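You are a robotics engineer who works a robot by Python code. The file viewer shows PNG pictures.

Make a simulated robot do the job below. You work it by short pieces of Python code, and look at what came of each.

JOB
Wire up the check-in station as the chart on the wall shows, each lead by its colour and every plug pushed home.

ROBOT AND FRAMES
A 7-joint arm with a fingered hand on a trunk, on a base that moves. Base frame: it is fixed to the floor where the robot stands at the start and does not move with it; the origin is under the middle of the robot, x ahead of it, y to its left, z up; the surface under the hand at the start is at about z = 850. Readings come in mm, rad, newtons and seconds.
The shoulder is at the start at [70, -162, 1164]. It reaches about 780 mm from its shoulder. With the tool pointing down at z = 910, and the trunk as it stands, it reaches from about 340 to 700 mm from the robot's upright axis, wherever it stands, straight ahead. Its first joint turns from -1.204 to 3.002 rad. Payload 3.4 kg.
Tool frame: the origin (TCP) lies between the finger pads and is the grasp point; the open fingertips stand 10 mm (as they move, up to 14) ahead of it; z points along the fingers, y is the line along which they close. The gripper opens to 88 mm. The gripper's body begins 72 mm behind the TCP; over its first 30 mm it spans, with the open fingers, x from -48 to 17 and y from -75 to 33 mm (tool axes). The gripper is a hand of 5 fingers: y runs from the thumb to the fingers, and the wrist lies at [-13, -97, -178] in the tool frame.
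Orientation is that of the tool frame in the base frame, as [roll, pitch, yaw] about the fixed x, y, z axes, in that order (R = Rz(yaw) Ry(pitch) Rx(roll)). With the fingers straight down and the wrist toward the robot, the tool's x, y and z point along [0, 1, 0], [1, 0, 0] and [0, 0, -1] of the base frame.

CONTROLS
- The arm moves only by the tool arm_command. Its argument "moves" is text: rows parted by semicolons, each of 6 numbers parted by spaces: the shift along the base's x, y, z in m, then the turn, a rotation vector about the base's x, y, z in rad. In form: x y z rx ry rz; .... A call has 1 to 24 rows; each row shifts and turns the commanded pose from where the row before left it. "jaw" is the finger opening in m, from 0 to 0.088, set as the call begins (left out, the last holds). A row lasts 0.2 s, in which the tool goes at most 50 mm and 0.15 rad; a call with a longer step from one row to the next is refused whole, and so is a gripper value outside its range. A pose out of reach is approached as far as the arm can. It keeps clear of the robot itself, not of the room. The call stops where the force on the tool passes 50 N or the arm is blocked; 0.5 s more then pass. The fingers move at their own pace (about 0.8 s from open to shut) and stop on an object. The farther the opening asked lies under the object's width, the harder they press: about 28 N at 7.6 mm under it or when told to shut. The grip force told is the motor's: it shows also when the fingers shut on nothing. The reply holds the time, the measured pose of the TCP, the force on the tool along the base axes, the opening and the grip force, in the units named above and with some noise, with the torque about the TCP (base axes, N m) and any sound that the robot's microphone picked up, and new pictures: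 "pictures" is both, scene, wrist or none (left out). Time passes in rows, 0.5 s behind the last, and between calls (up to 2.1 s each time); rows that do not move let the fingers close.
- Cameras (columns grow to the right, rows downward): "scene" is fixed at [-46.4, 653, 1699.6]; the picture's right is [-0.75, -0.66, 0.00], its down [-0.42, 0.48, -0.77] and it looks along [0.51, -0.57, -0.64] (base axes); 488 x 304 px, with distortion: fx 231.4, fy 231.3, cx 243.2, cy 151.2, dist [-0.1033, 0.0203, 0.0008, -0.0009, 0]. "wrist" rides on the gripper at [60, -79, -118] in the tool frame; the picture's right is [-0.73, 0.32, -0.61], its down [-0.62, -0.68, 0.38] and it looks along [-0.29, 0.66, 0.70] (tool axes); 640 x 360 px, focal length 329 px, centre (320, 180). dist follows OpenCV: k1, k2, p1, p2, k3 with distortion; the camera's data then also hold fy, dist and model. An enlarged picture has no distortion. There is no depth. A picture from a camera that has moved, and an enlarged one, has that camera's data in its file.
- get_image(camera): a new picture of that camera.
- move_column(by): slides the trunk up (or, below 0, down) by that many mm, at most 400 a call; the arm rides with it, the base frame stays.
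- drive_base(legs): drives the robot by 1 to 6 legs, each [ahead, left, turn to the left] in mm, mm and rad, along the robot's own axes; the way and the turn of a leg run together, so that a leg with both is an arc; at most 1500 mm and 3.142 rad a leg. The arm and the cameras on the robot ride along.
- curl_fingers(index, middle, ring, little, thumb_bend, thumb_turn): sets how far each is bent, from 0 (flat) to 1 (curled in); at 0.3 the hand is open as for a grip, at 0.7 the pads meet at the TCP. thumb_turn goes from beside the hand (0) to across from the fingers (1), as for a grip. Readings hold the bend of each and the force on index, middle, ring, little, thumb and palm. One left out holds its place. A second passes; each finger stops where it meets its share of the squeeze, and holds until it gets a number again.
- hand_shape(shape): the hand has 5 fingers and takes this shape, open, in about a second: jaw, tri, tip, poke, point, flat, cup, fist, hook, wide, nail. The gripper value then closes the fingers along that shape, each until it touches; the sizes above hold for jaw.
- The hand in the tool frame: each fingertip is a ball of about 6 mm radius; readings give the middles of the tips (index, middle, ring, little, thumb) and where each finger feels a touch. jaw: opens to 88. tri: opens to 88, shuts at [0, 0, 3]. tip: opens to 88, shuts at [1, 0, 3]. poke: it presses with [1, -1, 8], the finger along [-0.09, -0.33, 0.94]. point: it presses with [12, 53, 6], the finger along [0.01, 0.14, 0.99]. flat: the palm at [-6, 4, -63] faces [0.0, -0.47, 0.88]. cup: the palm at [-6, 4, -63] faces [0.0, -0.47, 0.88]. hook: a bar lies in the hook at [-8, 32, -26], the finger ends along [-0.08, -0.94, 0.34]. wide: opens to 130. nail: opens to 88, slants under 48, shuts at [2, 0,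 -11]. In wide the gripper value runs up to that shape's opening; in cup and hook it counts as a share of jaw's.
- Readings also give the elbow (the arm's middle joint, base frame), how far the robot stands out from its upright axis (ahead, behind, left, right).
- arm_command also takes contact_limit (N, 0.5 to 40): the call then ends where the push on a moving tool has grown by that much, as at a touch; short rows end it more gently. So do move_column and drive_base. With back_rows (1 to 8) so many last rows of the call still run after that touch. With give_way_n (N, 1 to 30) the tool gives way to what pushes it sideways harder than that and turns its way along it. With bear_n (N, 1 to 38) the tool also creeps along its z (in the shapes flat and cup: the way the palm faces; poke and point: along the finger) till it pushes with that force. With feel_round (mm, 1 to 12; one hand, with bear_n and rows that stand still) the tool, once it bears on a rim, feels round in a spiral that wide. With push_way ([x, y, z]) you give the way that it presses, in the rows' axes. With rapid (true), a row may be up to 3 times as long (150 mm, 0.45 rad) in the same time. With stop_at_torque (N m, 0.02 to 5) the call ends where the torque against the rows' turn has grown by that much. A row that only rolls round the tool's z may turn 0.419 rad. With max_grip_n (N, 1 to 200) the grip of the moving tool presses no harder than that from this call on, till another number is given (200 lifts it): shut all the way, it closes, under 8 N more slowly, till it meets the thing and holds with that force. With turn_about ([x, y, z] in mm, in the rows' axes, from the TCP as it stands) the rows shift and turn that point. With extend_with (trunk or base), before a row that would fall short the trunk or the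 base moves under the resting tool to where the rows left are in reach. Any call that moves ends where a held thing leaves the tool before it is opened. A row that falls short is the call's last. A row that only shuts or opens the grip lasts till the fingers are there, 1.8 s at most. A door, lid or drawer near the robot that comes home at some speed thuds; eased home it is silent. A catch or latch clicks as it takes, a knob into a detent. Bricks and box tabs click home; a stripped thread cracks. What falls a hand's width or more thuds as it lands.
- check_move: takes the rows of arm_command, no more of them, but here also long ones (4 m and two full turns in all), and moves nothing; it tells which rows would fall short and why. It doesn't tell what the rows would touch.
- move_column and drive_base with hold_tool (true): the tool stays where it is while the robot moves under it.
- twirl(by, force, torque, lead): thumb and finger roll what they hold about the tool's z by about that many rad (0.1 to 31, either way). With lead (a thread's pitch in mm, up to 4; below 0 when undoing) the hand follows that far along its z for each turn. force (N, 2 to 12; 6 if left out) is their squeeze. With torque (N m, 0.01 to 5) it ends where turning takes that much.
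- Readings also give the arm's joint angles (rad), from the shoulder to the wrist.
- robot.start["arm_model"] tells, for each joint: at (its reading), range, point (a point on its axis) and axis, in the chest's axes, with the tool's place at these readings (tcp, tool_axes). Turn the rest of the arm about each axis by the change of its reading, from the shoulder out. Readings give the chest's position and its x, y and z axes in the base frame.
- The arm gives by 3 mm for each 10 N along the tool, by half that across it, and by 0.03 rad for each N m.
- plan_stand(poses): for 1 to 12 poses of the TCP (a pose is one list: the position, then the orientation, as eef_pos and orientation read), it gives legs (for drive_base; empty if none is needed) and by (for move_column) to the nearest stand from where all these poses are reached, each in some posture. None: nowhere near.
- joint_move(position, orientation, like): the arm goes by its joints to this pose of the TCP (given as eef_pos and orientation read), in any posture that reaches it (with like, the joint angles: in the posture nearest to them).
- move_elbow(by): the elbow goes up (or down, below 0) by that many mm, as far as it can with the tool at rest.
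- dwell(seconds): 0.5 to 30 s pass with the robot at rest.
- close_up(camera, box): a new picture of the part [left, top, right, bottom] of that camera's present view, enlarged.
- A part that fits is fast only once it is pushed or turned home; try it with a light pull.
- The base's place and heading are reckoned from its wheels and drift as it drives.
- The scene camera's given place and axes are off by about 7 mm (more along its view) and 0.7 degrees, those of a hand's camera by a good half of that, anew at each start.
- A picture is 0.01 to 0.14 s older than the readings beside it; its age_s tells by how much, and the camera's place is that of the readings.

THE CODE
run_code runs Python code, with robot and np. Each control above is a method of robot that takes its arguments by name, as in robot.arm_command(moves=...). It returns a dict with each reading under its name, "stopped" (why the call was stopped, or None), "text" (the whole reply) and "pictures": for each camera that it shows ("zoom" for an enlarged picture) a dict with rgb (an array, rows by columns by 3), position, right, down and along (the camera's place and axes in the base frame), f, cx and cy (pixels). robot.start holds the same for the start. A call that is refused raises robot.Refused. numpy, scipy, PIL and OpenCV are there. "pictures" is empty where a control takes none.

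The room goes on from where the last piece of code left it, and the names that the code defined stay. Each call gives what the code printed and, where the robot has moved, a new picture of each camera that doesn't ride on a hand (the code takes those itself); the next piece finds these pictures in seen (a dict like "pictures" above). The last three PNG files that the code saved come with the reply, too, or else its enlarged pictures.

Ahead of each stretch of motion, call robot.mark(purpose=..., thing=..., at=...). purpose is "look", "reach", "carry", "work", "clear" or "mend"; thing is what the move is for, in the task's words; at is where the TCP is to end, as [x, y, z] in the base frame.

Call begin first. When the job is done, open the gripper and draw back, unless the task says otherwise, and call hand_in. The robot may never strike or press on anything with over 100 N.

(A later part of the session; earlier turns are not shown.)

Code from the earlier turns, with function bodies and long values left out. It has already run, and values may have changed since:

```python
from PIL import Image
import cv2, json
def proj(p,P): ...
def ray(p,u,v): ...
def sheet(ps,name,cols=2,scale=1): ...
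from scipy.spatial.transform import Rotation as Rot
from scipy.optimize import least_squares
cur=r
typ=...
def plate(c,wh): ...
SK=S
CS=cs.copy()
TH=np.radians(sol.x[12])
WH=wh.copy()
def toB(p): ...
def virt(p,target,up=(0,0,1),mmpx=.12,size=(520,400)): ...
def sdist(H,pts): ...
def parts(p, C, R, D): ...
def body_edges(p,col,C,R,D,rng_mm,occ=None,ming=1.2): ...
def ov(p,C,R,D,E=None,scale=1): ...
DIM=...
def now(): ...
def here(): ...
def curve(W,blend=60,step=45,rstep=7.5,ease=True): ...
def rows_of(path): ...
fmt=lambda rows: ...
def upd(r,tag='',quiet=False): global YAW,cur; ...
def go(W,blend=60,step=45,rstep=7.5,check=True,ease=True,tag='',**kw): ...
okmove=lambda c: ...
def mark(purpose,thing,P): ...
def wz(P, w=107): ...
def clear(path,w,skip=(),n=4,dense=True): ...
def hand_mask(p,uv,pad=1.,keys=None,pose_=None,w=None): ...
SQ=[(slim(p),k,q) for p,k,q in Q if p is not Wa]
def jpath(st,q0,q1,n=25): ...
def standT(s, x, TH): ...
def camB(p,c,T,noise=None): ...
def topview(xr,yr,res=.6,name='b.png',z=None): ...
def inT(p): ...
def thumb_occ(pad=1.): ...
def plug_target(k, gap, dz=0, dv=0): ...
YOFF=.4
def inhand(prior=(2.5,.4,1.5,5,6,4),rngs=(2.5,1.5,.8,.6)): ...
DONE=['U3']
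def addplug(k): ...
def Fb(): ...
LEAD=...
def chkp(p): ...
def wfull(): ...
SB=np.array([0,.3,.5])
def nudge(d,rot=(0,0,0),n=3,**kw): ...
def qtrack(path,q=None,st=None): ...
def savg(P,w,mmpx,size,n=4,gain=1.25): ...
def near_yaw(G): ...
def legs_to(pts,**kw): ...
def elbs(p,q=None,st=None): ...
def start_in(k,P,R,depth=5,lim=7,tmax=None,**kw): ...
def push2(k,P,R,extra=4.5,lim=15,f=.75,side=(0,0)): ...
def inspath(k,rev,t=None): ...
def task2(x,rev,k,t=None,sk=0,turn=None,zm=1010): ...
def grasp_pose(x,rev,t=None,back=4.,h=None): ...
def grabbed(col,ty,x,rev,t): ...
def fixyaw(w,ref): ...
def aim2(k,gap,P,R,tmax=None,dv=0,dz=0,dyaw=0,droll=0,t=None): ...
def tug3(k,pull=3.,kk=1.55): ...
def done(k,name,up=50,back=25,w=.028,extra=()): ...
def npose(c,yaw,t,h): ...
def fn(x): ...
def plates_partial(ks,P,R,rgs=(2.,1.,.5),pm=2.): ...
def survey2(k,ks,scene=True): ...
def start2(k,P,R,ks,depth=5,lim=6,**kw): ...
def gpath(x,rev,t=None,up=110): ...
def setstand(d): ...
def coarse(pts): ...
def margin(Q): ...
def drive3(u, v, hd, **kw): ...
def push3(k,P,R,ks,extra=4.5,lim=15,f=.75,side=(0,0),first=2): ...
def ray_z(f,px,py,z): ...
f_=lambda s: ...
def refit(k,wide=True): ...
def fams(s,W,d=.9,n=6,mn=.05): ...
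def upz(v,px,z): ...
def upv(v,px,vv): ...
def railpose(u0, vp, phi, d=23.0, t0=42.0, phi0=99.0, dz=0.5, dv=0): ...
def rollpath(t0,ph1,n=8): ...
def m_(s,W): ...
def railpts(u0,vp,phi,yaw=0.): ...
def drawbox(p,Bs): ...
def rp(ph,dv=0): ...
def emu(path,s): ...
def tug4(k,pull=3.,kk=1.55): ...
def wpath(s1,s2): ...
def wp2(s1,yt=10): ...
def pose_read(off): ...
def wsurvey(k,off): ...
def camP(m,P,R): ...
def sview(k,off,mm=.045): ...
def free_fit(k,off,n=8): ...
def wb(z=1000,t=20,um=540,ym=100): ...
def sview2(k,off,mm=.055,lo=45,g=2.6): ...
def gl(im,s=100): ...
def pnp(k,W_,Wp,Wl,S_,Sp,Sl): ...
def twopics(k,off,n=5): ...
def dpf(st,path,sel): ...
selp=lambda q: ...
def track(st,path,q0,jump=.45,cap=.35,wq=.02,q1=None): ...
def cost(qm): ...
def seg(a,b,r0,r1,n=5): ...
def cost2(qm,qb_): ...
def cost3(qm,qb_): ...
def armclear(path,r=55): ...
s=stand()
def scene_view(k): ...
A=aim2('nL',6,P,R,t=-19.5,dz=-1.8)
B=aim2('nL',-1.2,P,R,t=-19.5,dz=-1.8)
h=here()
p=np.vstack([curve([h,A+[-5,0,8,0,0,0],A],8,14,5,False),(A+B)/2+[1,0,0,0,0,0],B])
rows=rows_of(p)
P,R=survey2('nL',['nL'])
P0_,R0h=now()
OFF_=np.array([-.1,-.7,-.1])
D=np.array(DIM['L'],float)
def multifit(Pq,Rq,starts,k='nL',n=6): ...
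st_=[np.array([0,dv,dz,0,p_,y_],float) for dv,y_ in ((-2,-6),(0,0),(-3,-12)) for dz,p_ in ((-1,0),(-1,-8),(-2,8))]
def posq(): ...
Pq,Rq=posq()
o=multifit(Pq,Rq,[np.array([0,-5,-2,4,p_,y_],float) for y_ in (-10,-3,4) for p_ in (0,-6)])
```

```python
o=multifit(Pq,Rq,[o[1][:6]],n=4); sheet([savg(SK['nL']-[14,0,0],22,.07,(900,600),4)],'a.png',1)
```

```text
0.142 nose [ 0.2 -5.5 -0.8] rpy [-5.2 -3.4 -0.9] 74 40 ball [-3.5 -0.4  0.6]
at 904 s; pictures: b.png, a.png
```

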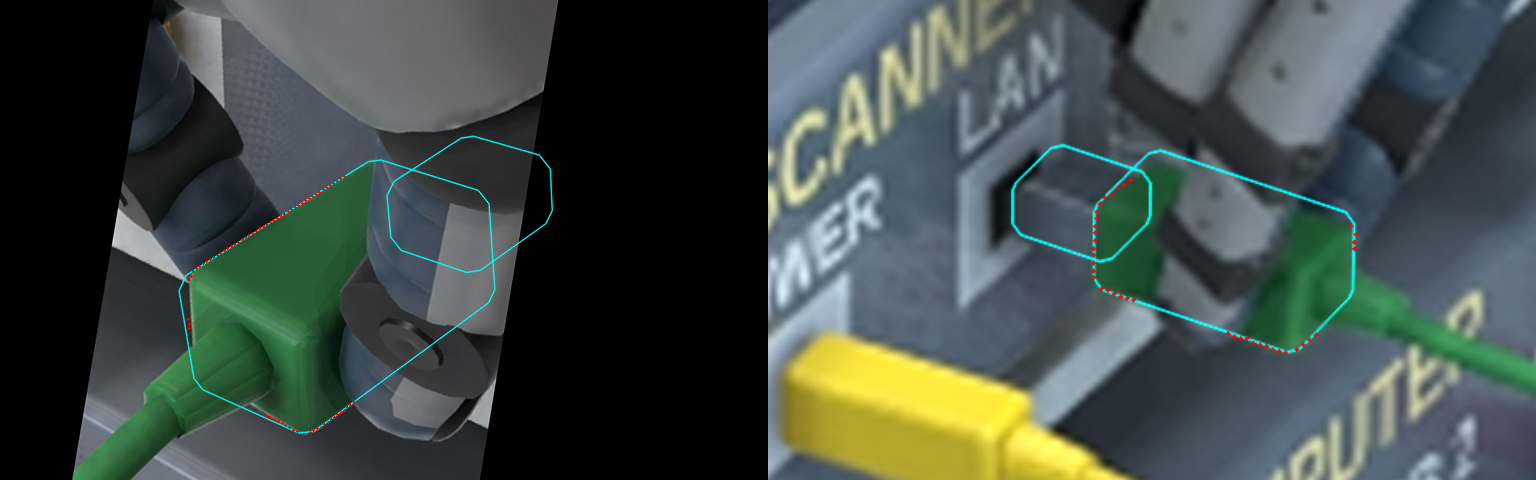

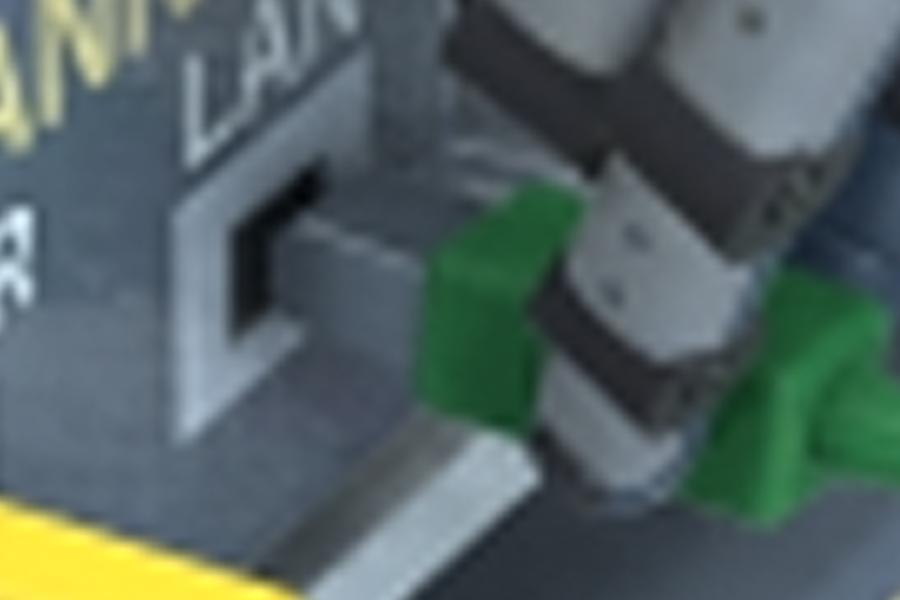

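```python
rows=nudge([-.7,4.2,-.9],n=1)+nudge([0,1.3,-.4],n=1)+nudge([2.6,0,0],n=2)
upd(robot.arm_command(moves=fmt(rows)),'start')
Pq,Rq=posq()
o=multifit(Pq,Rq,[np.array([1,0,0,-2,-6,y_],float) for y_ in (-1,5)],n=4); print(Fb(),cur['fingertips'][0],cur['fingertips'][4]); sheet([savg(SK['nL']-[14,0,0],22,.07,(900,600),4)],'a.png',1)
```

```text
start t=905 [ 725.2 -507.1  972.   177.6  -19.1   -6.4] F [-0.4 -0.9 -0.5] w 9.8 gf 8.6 q [ 0.9   1.06 -0.53  0.67  1.72 -1.08 -1.5 ]  touch: [[0.9, 6.0, 3.4], -, -, -, [0.6, -10.0, 2.8]]
0.166 nose [ 1.2 -0.3 -0.6] rpy [-6.5 -5.1 -0.3] 77 40 ball [-2.8 -0.3  0. ]
0.168 nose [ 1.3 -0.4 -0.6] rpy [-6.3 -5.1 -0.4] 79 40 ball [-2.8 -0.3  0. ]
[-0.4  -0.94 -0.5 ] [0.4, 9.8, 3.8] [0.0, -14.7, 2.3]
at 905 s; pictures: scene, b.png, a.png
```

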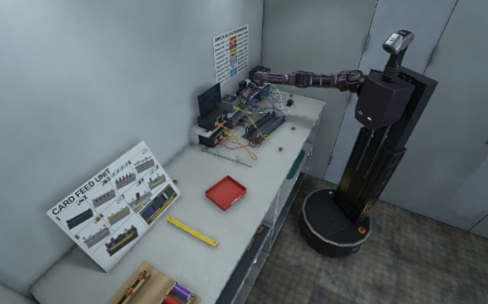

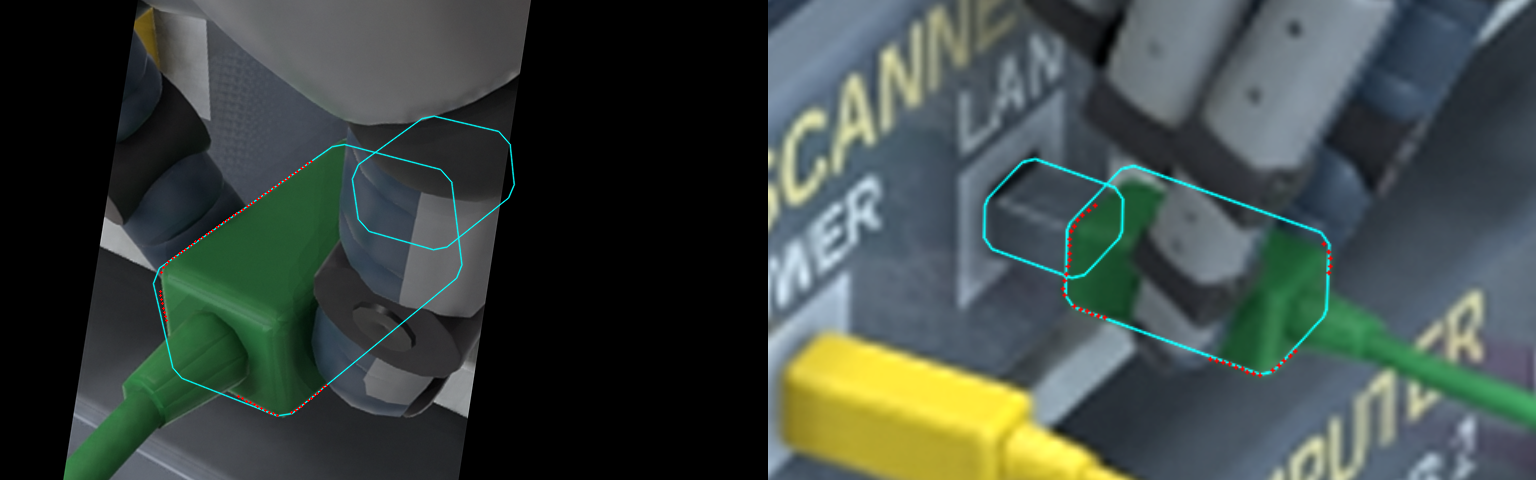

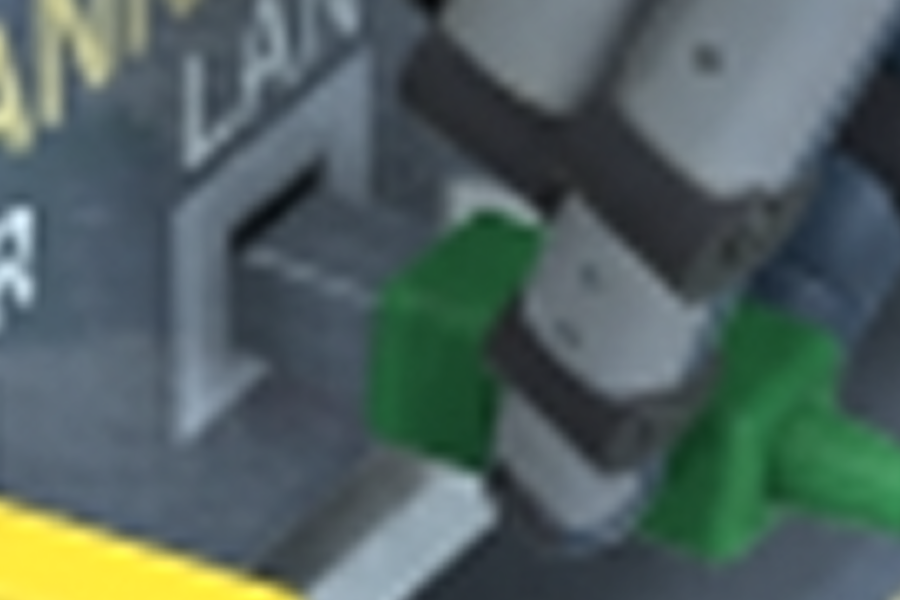

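```python
rows=nudge([1.2,.2,.7],n=1)+nudge([2.2,0,.6],n=2)
upd(robot.arm_command(moves=fmt(rows)),'start')
Pq,Rq=posq()
o=multifit(Pq,Rq,[np.array([3.5,0,0,-2,-5,y_],float) for y_ in (-4,3)],n=4); print(Fb(),cur['fingertips'][0],cur['fingertips'][4]); sheet([savg(SK['nL']-[14,0,0],22,.07,(900,600),4)],'a.png',1)
```

```text
start t=906 [ 728.2 -508.   973.3  177.6  -19.1   -6.4] F [-3.1 -0.8 -0.2] w 10.1 gf 17.8 q [ 0.95  1.03 -0.54  0.6   1.7  -1.1  -1.53]  touch: [[3.1, 5.4, 4.1], -, -, -, [2.2, -9.2, 1.7]]
0.145 nose [ 3.6 -1.2 -0.1] rpy [-6.3 -4.4 -0.8] 75 40 ball [-3.5  0.2  0.1]
0.146 nose [ 3.6 -1.2 -0.1] rpy [-6.3 -4.4 -0.7] 75 40 ball [-3.5  0.2  0.1]
[-3.13 -0.77 -0.2 ] [2.9, 9.3, 4.2] [0.6, -12.8, 1.9]
at 907 s; pictures: scene, b.png, a.png
```

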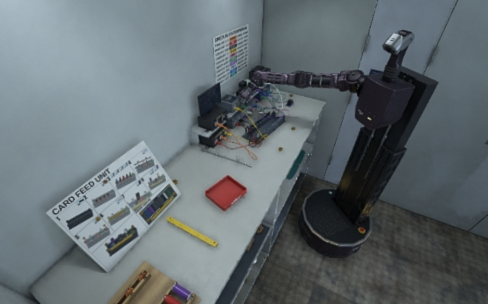

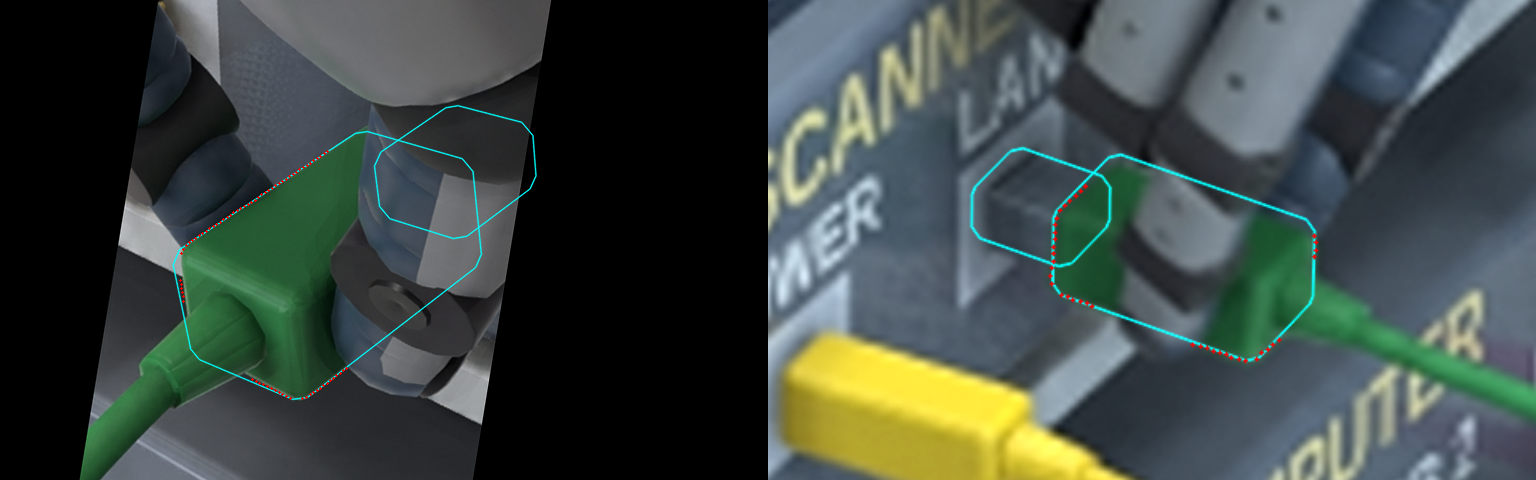

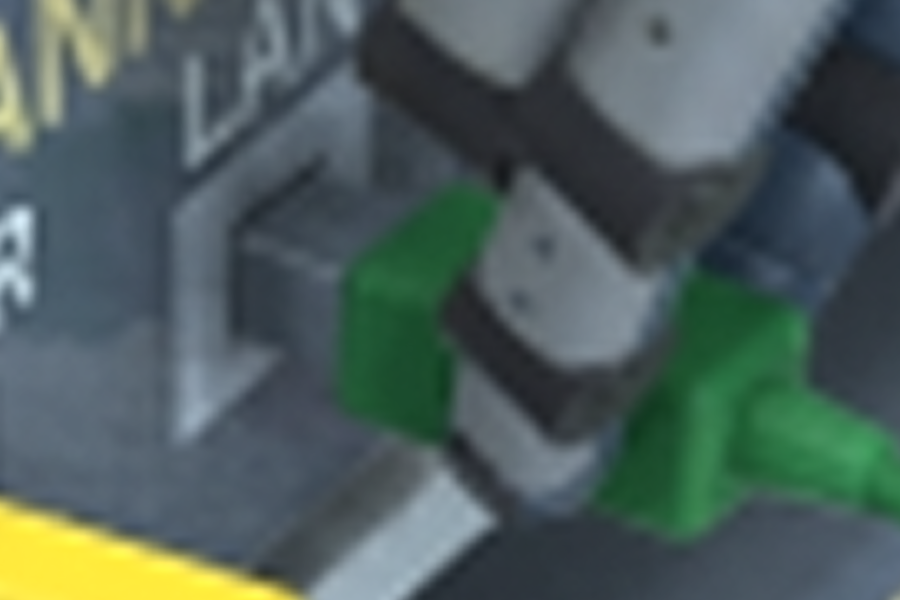

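```python
rows=nudge([3,0,1.0],n=2)+nudge([1.2,0,.8],[0,-9,1.5],n=4)
upd(robot.arm_command(moves=fmt(rows),contact_limit=8),'feed')
Pq,Rq=posq()
o=multifit(Pq,Rq,[np.array([d_,0,0,0,-3,0],float) for d_ in (5,8)],n=4); print(Fb(),cur['fingertips'][0],cur['fingertips'][4],clear([here(),here()+[7,0,0,0,0,0]],10,skip=('upper',),n=1)); sheet([savg(SK['nL']+[-14,0,10],36,.11,(900,700),4)],'a.png',1)
```

```text
feed t=909 [ 731.4 -506.5  975.6  179.9  -28.2   -6.3] F [-4.1 -0.5 -1.2] w 9.6 gf 18.1 q [ 0.76  1.11 -0.48  0.84  1.74 -0.92 -1.52]  touch: [[0.3, 5.9, 2.7], -, -, -, [1.5, -10.2, 1.8]]
0.145 nose [ 6.4 -0.7  0.2] rpy [-2.9  0.2 -1.7] 75 40 ball [-2.7 -0.1  0.4]
0.146 nose [ 6.4 -0.7  0.2] rpy [-2.9  0.2 -1.7] 75 40 ball [-2.7 -0.1  0.4]
[-4.08 -0.47 -1.2 ] [1.4, 8.6, 2.8] [1.7, -13.2, 1.4] [(3.2, 'curl', 'scanner')]
at 909 s; pictures: scene, b.png, a.png
```

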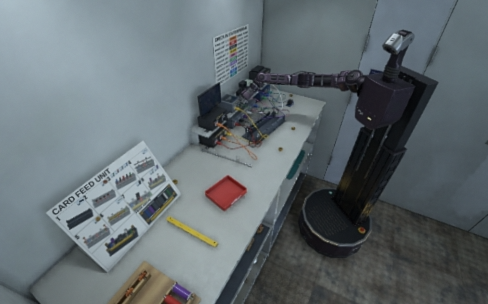

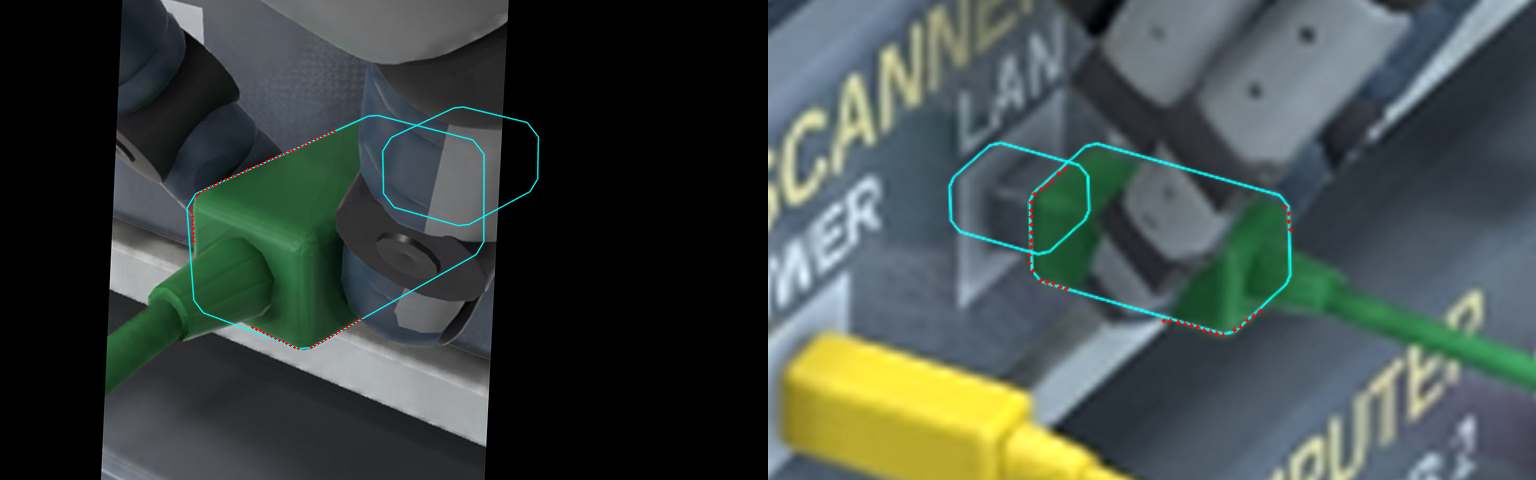

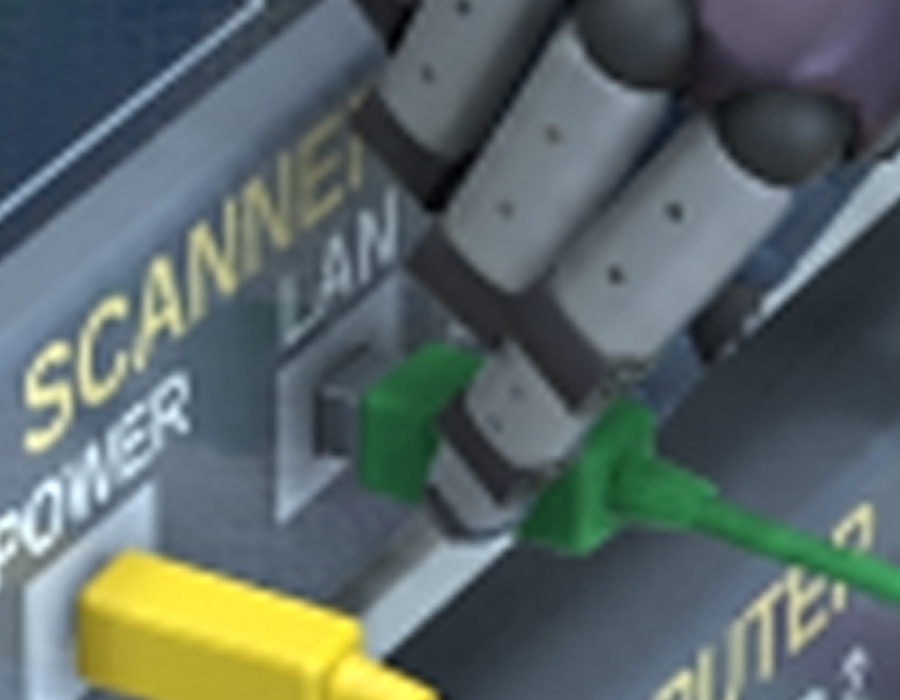

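```python
rows=nudge([3,0,-.3],[0,-4,0],n=3)+nudge([8.5,0,0],n=6)
upd(robot.arm_command(moves=fmt(rows),contact_limit=11),'push')
Pq,Rq=posq()
o=multifit(Pq,Rq,[np.array([d_,0,0,0,-1,0],float) for d_ in (10,12.5)],n=4); print(Fb(),cur['fingertips'][0],cur['fingertips'][4],clear([here()],10,skip=('upper',),n=1)); a=savg(SK['nL']+[-14,0,4],26,.1,(700,520),4); sheet([a],'a.png',1)
```

```text
push t=911 [ 738.6 -507.8  975.7  180.7  -31.9   -6.6] F [-10.7  -0.3  -1.3] w 10.1 gf 17.9 q [ 0.74  1.1  -0.46  0.83  1.75 -0.88 -1.6 ]  touch: [[0.9, 6.4, 2.9], -, -, -, [1.9, -9.9, 2.0]] | heard: snap
0.152 nose [13.1 -0.4 -0.2] rpy [-0.8 -0.1  0.7] 76 44 ball [-2.  -0.5  1. ]
0.161 nose [13.1 -0.3 -0.3] rpy [-0.9 -0.1  0.7] 76 44 ball [-2.  -0.5  1. ]
[-10.69  -0.3   -1.3 ] [1.4, 8.6, 2.8] [1.7, -13.2, 1.4] [(5.3, 'curl', 'scanner')]
at 911 s; pictures: scene, b.png, a.png
```

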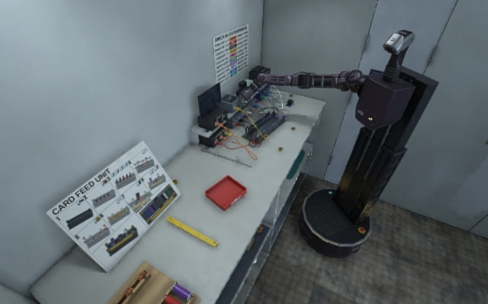

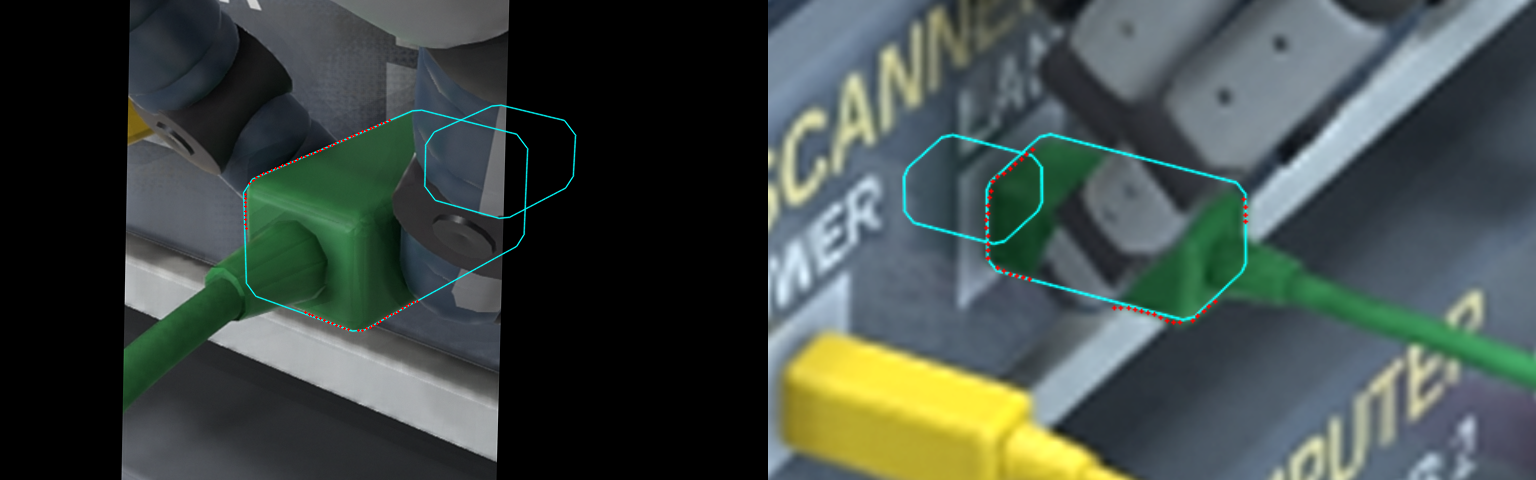

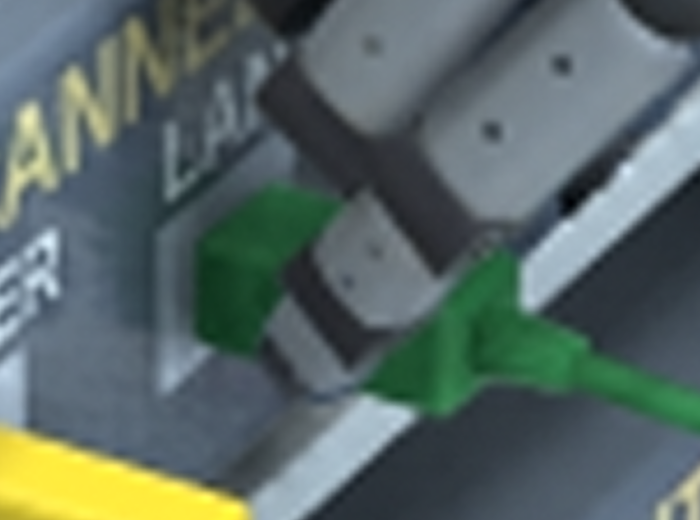

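```python
mark('work','green plug',here()+[-6,0,0,0,0,0])
F=Fb(); d=(-F[0]+2.5)/1.9
upd(robot.arm_command(moves=fmt(nudge([-d,0,0],n=3))),'pull'); F=Fb(); print(F)
if F[0]<1.0: upd(robot.arm_command(moves=fmt(nudge([-(2.8-F[0])/2.2,0,0],n=1))),'pull'); print(Fb())
Pq,Rq=posq(); o=multifit(Pq,Rq,[np.array([12.5,0,0,0,-1,0],float)],n=4)
sheet([a,savg(SK['nL']+[-14,0,4],26,.1,(700,520),4)],'a.png',2)
```

```text
pull t=912 [ 736.6 -507.6  974.8  180.5  -32.5   -6.8] F [-1.9 -2.3  0.6] w 9.7 gf 18.2 q [ 0.69  1.12 -0.45  0.89  1.75 -0.84 -1.56]  touch: [[0.6, 5.8, 2.5], -, -, -, [0.5, -10.4, 1.6]]
[-1.91 -2.25  0.6 ]
pull t=912 [ 735.5 -506.7  973.2  180.4  -32.4   -6.8] F [ 3.6 -0.5  0.2] w 9.2 gf 17.9 q [ 0.67  1.13 -0.44  0.92  1.75 -0.83 -1.54]  touch: [[0.9, 5.9, 2.5], -, -, -, [-0.6, -9.7, 2.4]]
[ 3.56 -0.55  0.2 ]
0.119 nose [12.8 -1.   0.1] rpy [-2.4 -2.2 -0.3] 63 34 ball [-3.7  0.4 -0.2]
at 912 s; pictures: scene, b.png, a.png
```

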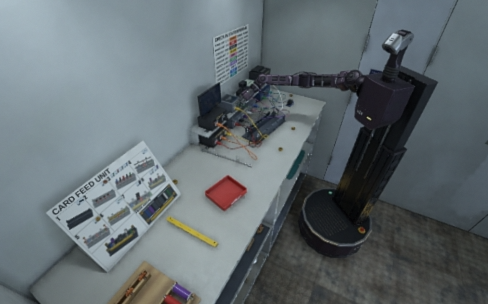

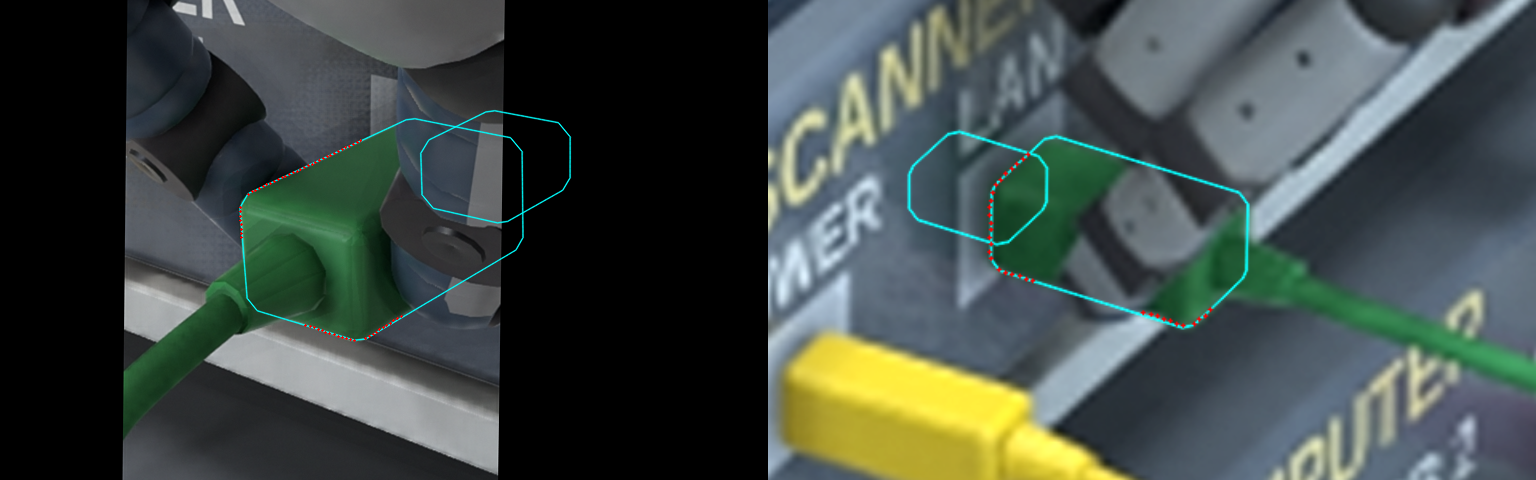

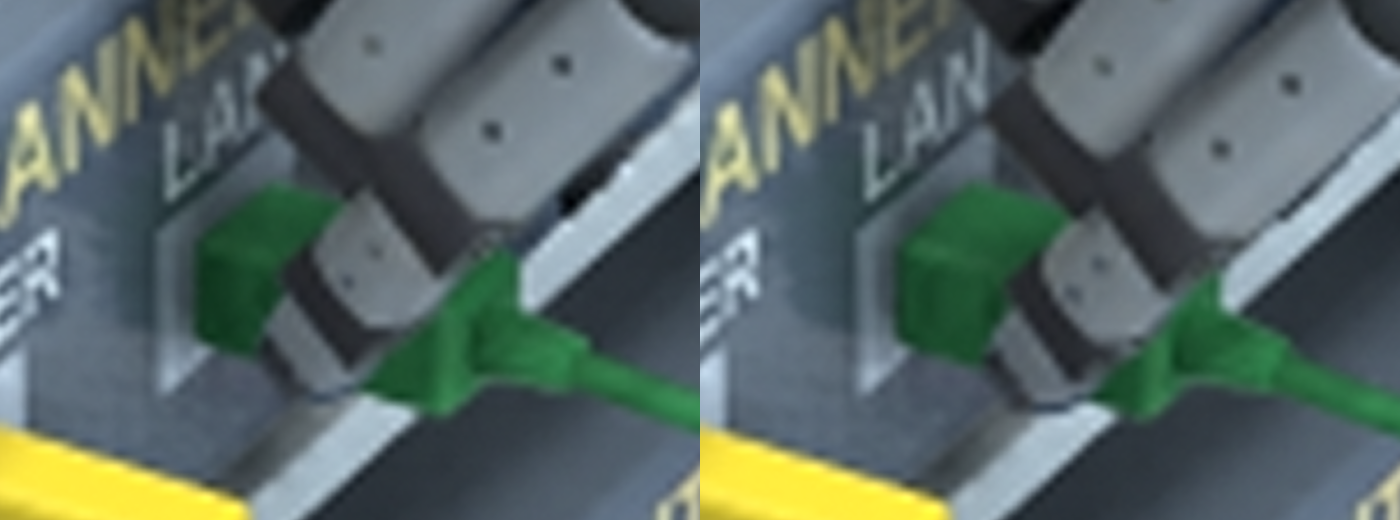

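```python
h=here(); W1=[h+[-1,0,14,0,0,0],h+[-30,0,55,0,0,0]]
for end in (np.r_[470,-600,1090,175,-35,0],np.r_[500,-600,1090,175,-45,0],np.r_[540,-560,1090,178,-45,0]):
    p=curve([h]+W1+[end],[10,25],36,7); c=chkp(p); Q=qtrack(p); print(end,c[:60],margin(Q).min(),clear(p[2:],30,skip=('upper',),n=2),jpath(s,Q[-1],Q[-1])[0,6:9].round())
    if okmove(c): break
assert okmove(c)
p1=curve([h]+W1,10,22,6,False); mark('clear','green plug',end)
upd(robot.arm_command(moves=fmt([np.zeros(6)]*2+rows_of(p1)),jaw=.030),'release'); DONE.append('nL'); addplug('nL')
w1=wfull(); z1=wz(SK['nL']+[-15,20,0],200)
go([end],step=40,jaw=.07,tag='back')
sheet([w1,z1,wfull()],'b.png',3,.8)
topview((280,800),(-1060,-120),.8,'a.png');
```

```text
[ 470 -600 1090  175  -35    0] every row is in reach 0.09 [(34.9, 'ttip', 'scanner'), (35.2, 'itip', 'scanner')] [ 243. -810. 1439.]
release t=914 [ 705.8 -506.2 1028.7  180.6  -32.4   -6.6] F [0.9 0.4 0.7] w 30.4 gf 0.0 q [ 0.6   1.31 -0.47  1.22  1.76 -0.78 -1.28]  
back t=917 [ 468.4 -602.7 1095.1  175.2  -34.6   -0. ] F [-0.4  0.7 -0.6] w 69.8 gf 0.0 q [ 0.35  2.49 -1.08  2.42  2.01  0.18 -0.89]
at 917 s; pictures: scene, b.png, a.png
```

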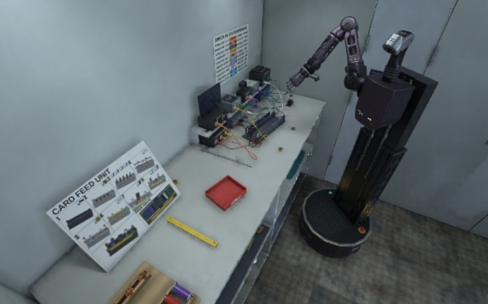

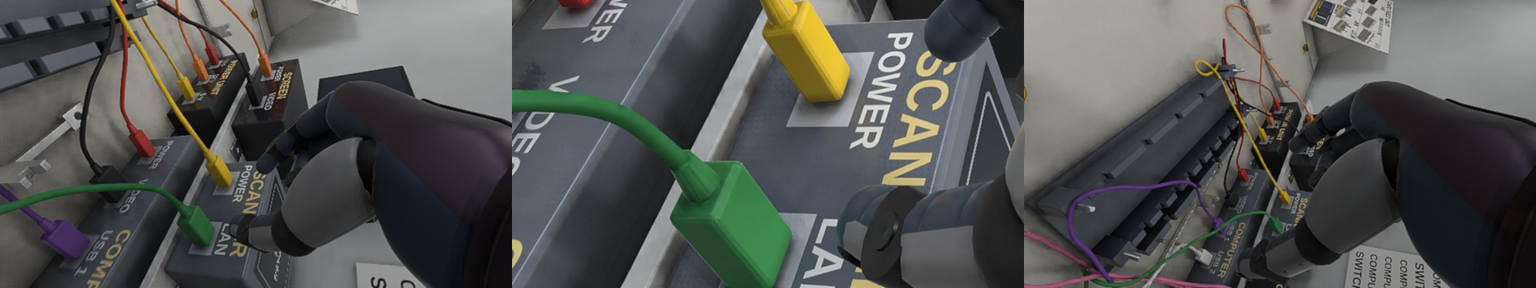

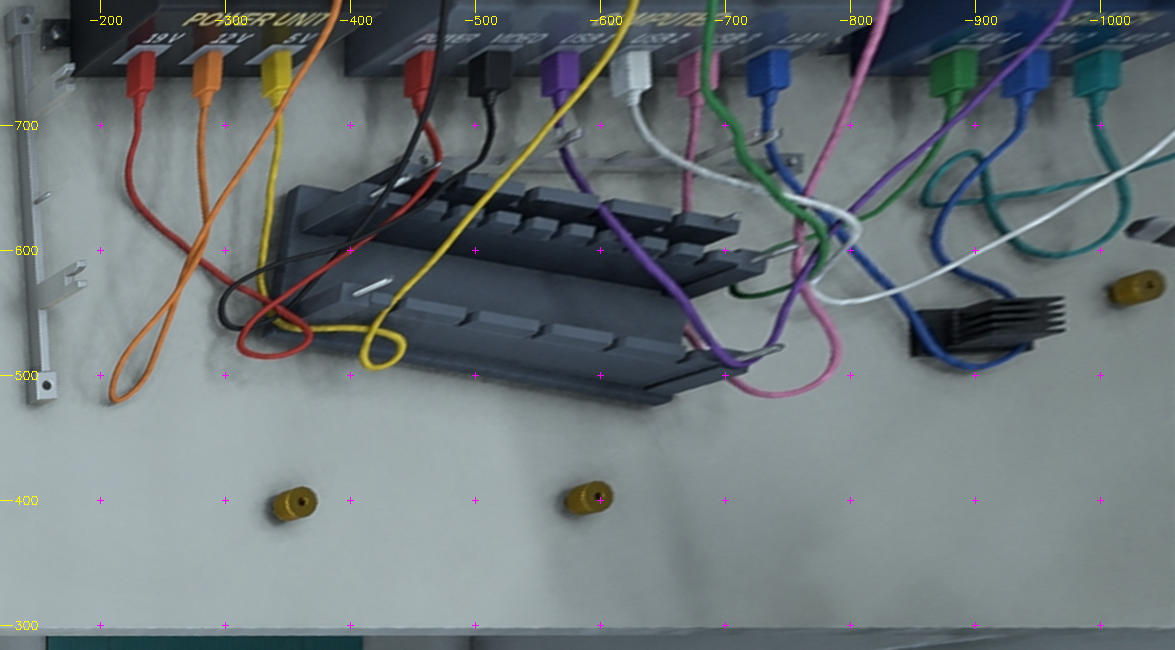

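```python
order=['19V','12V','5V','cP','cV','U1','U2','U3','cL','L1','L2','L3','sP','sV','nP','nL','cam','pad','pU','pL']
ims=[];rep_=[]
for k in order:
    D=np.array(DIM[typ[k]],float); C=SK[k]-[D[0]/2,0,0]
    v=savg(SK[k]+[-13,0,6],30,.17,(380,290),5)
    try:
        p_,_,q_=[o for o in SQ if o[1]==k][0]; pb=camB(p_,CS,standT(0,np.zeros(3),TH)); o_,d_=ray(pb,*q_.mean(0)); o2,d2=ray(pb,*proj(pb,plate(SK[k],WH)).mean(0))
        v['position']=v['position']+(d2-d_)*np.linalg.norm(SK[k]-o_)-SB
    except Exception as ex: print(k,'no plate record')
    best=None
    try:
        ms=lambda x:(C+[x[0],0,0],np.eye(3),np.r_[D[:3]+2*x[1],D[3:]]); x=np.zeros(2)
        for rg in (2.,1.2):
            E3=body_edges(v,LEAD[k],*ms(x),rg,lambda p,uv:np.zeros(len(uv),bool),.35)
            def f_(x):
                b,_,_,s_=parts(v,*ms(x)); g=(sdist(b[0],E3)-b[1])/s_; return np.r_[np.sign(g)*.3*np.sqrt(np.log1p((g/.3)**2))/.4,x[0]/4,x[1]/.25]
            x=least_squares(f_,x).x
        rep_.append('%s %s %+.1f(%d)'%(k,LEAD[k],x[0],len(E3)))
    except Exception as ex: rep_.append('%s err %s'%(k,str(ex)[:40]))
    im=np.clip(np.asarray(v['rgb'])*1.25,0,255).astype(np.uint8).copy(); cv2.putText(im,k+' '+LEAD[k],(6,280),0,.6,(255,255,0),2); ims.append(im)
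print('; '.join(rep_))
Image.fromarray(np.vstack([np.hstack(ims[i:i+4]) for i in (0,4,8)])).save('a.png')
Image.fromarray(np.vstack([np.hstack(ims[i:i+4]) for i in (12,16)])).save('b.png')
```

```text
19V red -0.6(92); 12V orange -0.4(91); 5V yellow -0.3(91); cP red -0.8(76); cV black -0.2(106); U1 purple -0.5(99); U2 white -0.4(85); U3 pink -0.3(98); cL blue -0.0(102); L1 green -0.3(103); L2 blue -0.4(102); L3 teal -0.3(99); sP orange -0.5(87); sV black -0.4(104); nP yellow -0.9(91); nL green -0.9(104); cam pink -1.2(97); pad purple -0.3(100); pU white -0.4(87); pL teal -0.7(99)
at 917 s; pictures: a.png, b.png
```

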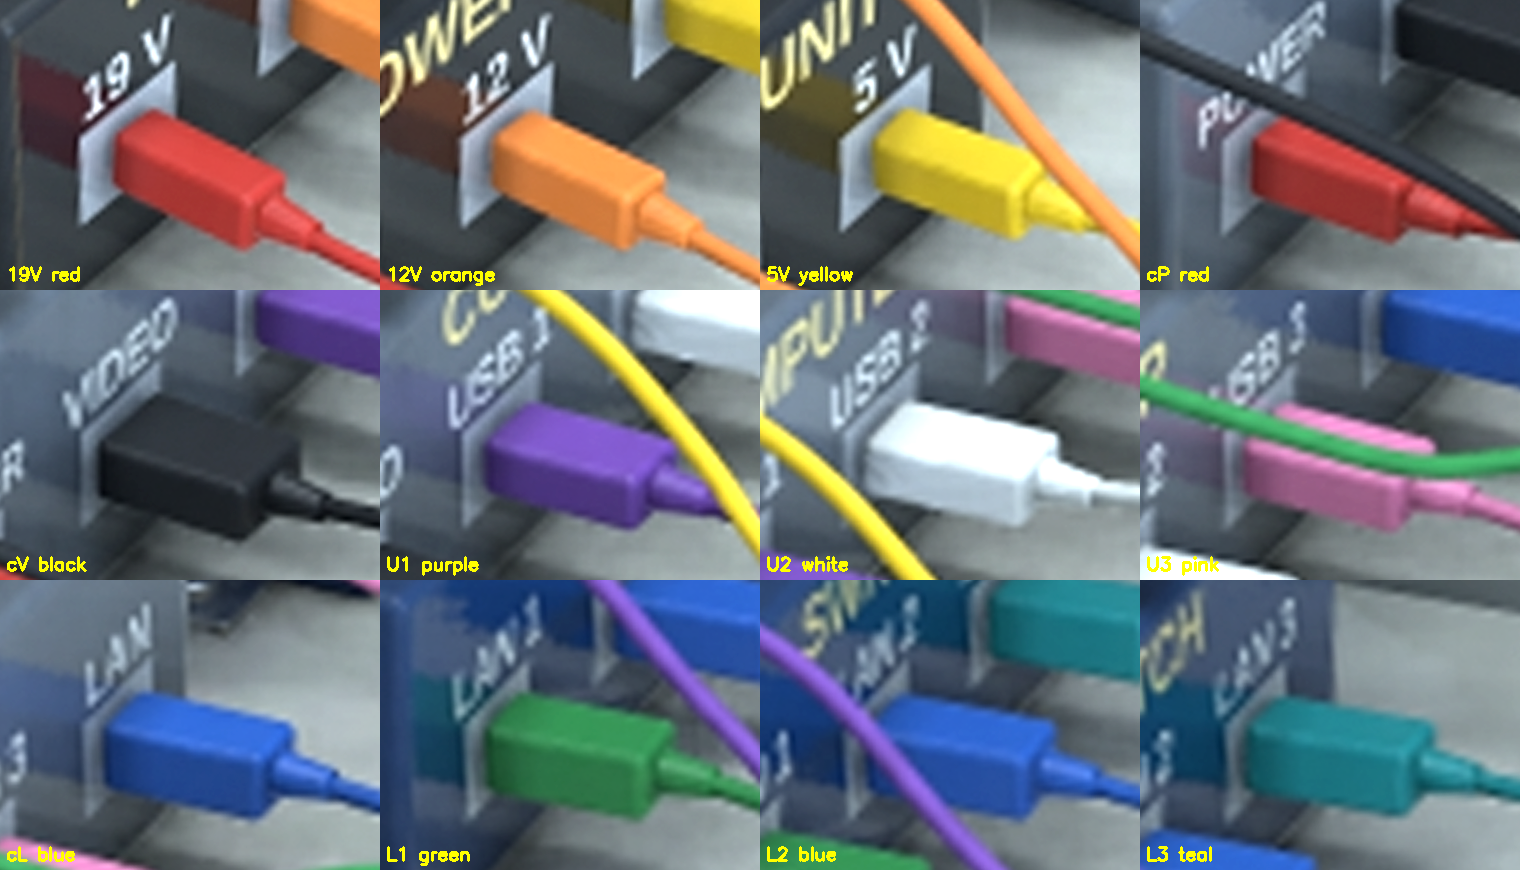

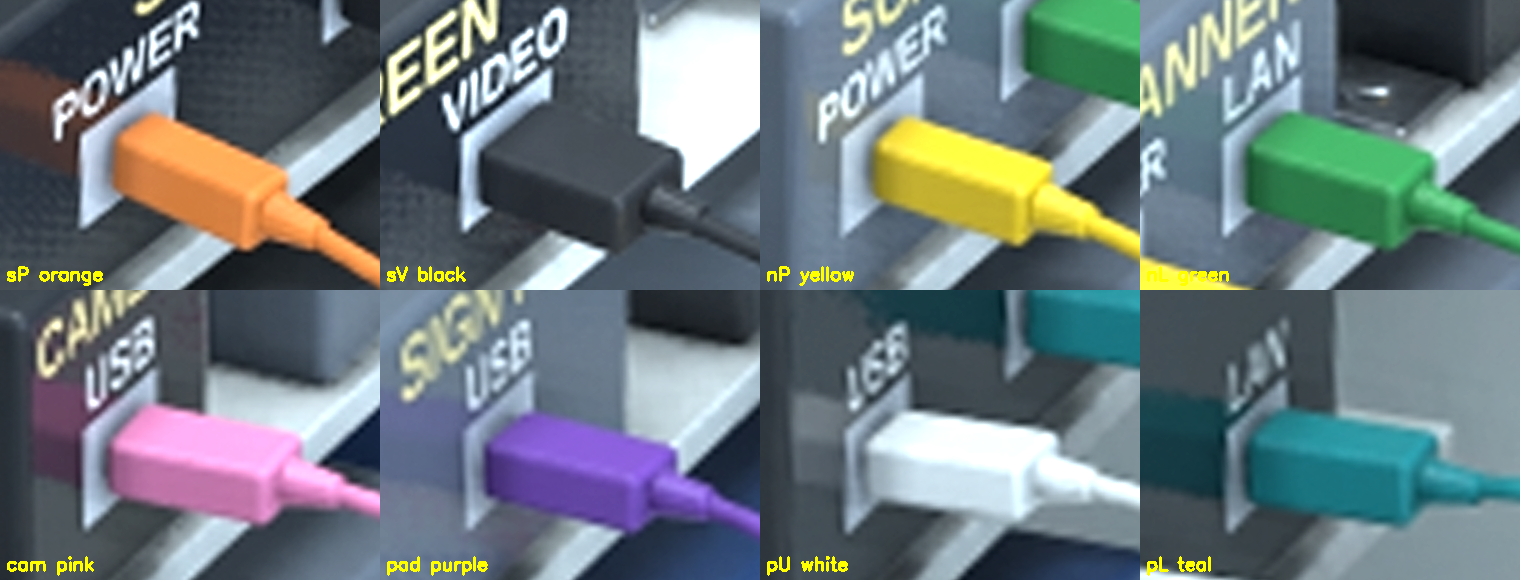

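```python
ims=[]
for k in ['cam','pad','U1','pU']:
    v=savg(SK[k]+[-12,0,1],24,.065,(760,480),10)
    im=np.asarray(v['rgb']).astype(float); im=np.clip(255*(im/255)**.8*1.15,0,255).astype(np.uint8).copy(); cv2.putText(im,k,(6,470),0,.8,(255,255,0),2); ims.append(im)
Image.fromarray(np.vstack([np.hstack(ims[:2]),np.hstack(ims[2:])])).save('a.png')
f=toB(wfull()); print([(k,proj(f,SK[k]).round().tolist()) for k in ('cam','pad','nL','U3')])
```

```text
[('cam', [289.0, 375.0]), ('pad', [238.0, 534.0]), ('nL', [318.0, 286.0]), ('U3', [210.0, 369.0])]
at 917 s; pictures: a.png
```

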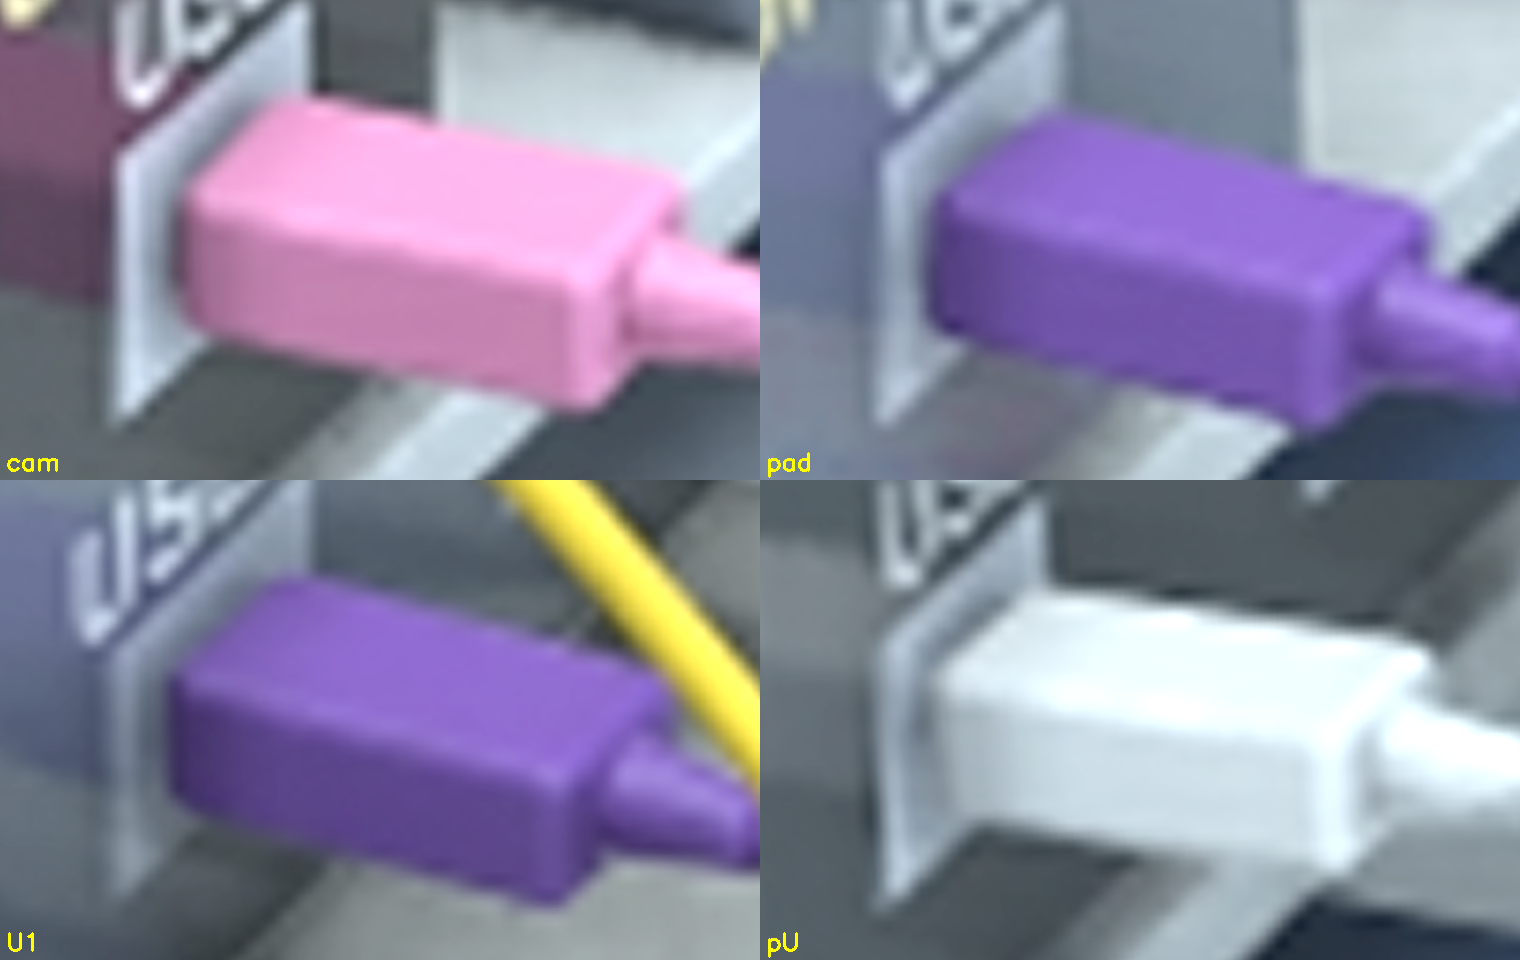

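```python
def seatfit(k,n=10):
    D=np.array(DIM[typ[k]],float); v=savg(SK[k]+[-13,0,2],28,.12,(480,340),n)
    p_,_,q_=[o for o in SQ if o[1]==k][0]; pb=camB(p_,CS,standT(0,np.zeros(3),TH)); o_,d_=ray(pb,*q_.mean(0)); o2,d2=ray(pb,*proj(pb,plate(SK[k],WH)).mean(0))
    v['position']=v['position']+(d2-d_)*np.linalg.norm(SK[k]-o_)-SB
    def ms(x):
        Rp=Rot.from_rotvec(np.radians(x[2:5])).as_matrix(); piv=SK[k]+[x[0]+D[4]/2,x[5],x[6]]
        return piv-Rp[:,0]*(D[4]/2+D[0]/2),Rp,np.r_[D[:3]+2*x[1],D[3:]]
    x=np.zeros(7)
    for rg in (2.,1.2,1.):
        E3=body_edges(v,LEAD[k],*ms(x),rg,lambda p,uv:np.zeros(len(uv),bool),.35)
        def f_(x):
            b,_,_,s_=parts(v,*ms(x)); g=(sdist(b[0],E3)-b[1])/s_; return np.r_[np.sign(g)*.3*np.sqrt(np.log1p((g/.3)**2))/.4,x[0]/4,x[1]/.25,x[2:5]/2.5,x[5:]/.25]
        x=least_squares(f_,x).x
    return x
for k in order: x=seatfit(k); print(k,'gap %.2f'%-x[0],'grow %.2f'%x[1],'rpy',x[2:5].round(1),x[5:].round(2))
```

```text
19V gap 0.67 grow -0.03 rpy [ 1.3 -0.8 -1.6] [-0.14  0.14]
12V gap 0.70 grow -0.01 rpy [ 0.7 -0.1 -3.3] [-0.14  0.15]
5V gap 0.54 grow -0.04 rpy [-1.9  1.   0.3] [-0.05  0.05]
cP gap -0.72 grow -0.59 rpy [ 0.4 -3.2 -1.3] [ 0.02 -0.02]
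cV gap 0.02 grow -0.12 rpy [ 0.8 -0.7 -0.7] [-0.05  0.06]
U1 gap 0.84 grow 0.03 rpy [ 1.7  1.4 -1.1] [ 0.03 -0.04]
U2 gap 0.54 grow -0.01 rpy [-0.5  1.7  0.9] [ 0.02 -0.04]
U3 gap 0.19 grow 0.05 rpy [-0.9 -0.1 -0.5] [-0.06  0.09]
cL gap 0.22 grow -0.10 rpy [ 1.4  0.6 -0.3] [-0.04  0.07]
L1 gap 0.22 grow -0.04 rpy [-0.9  0.3 -0.3] [ 0.01 -0.02]
L2 gap 0.54 grow 0.03 rpy [-1.5  0.4 -0.9] [ 0.03 -0.05]
L3 gap 0.43 grow -0.11 rpy [ 1.2  0.8 -1.2] [ 0.   -0.01]
sP gap 0.71 grow -0.01 rpy [ 0.8 -1.8 -1.1] [ 0.01 -0.02]
sV gap 0.42 grow 0.01 rpy [ 0.4 -0.1 -0.5] [ 0.03 -0.03]
nP gap 0.89 grow 0.00 rpy [-1.1 -1.9 -0.1] [-0.01  0.01]
nL gap 0.37 grow -0.11 rpy [ 0.6 -2.   0.4] [ 0.03 -0.04]
cam gap 0.96 grow 0.05 rpy [-0.6  0.3  2.4] [-0.09  0.15]
pad gap 0.69 grow -0.04 rpy [ 0.6 -1.3 -3. ] [ 0.03 -0.06]
pU gap 0.95 grow -0.05 rpy [-1.5  1.9 -1.3] [-0.02  0.04]
pL gap 0.70 grow -0.13 rpy [ 1.1 -0.1 -0.1] [-0.01  0.02]
at 917 s; pictures: 4647_zoom.png, 4648_zoom.png, 4649_zoom.png
```

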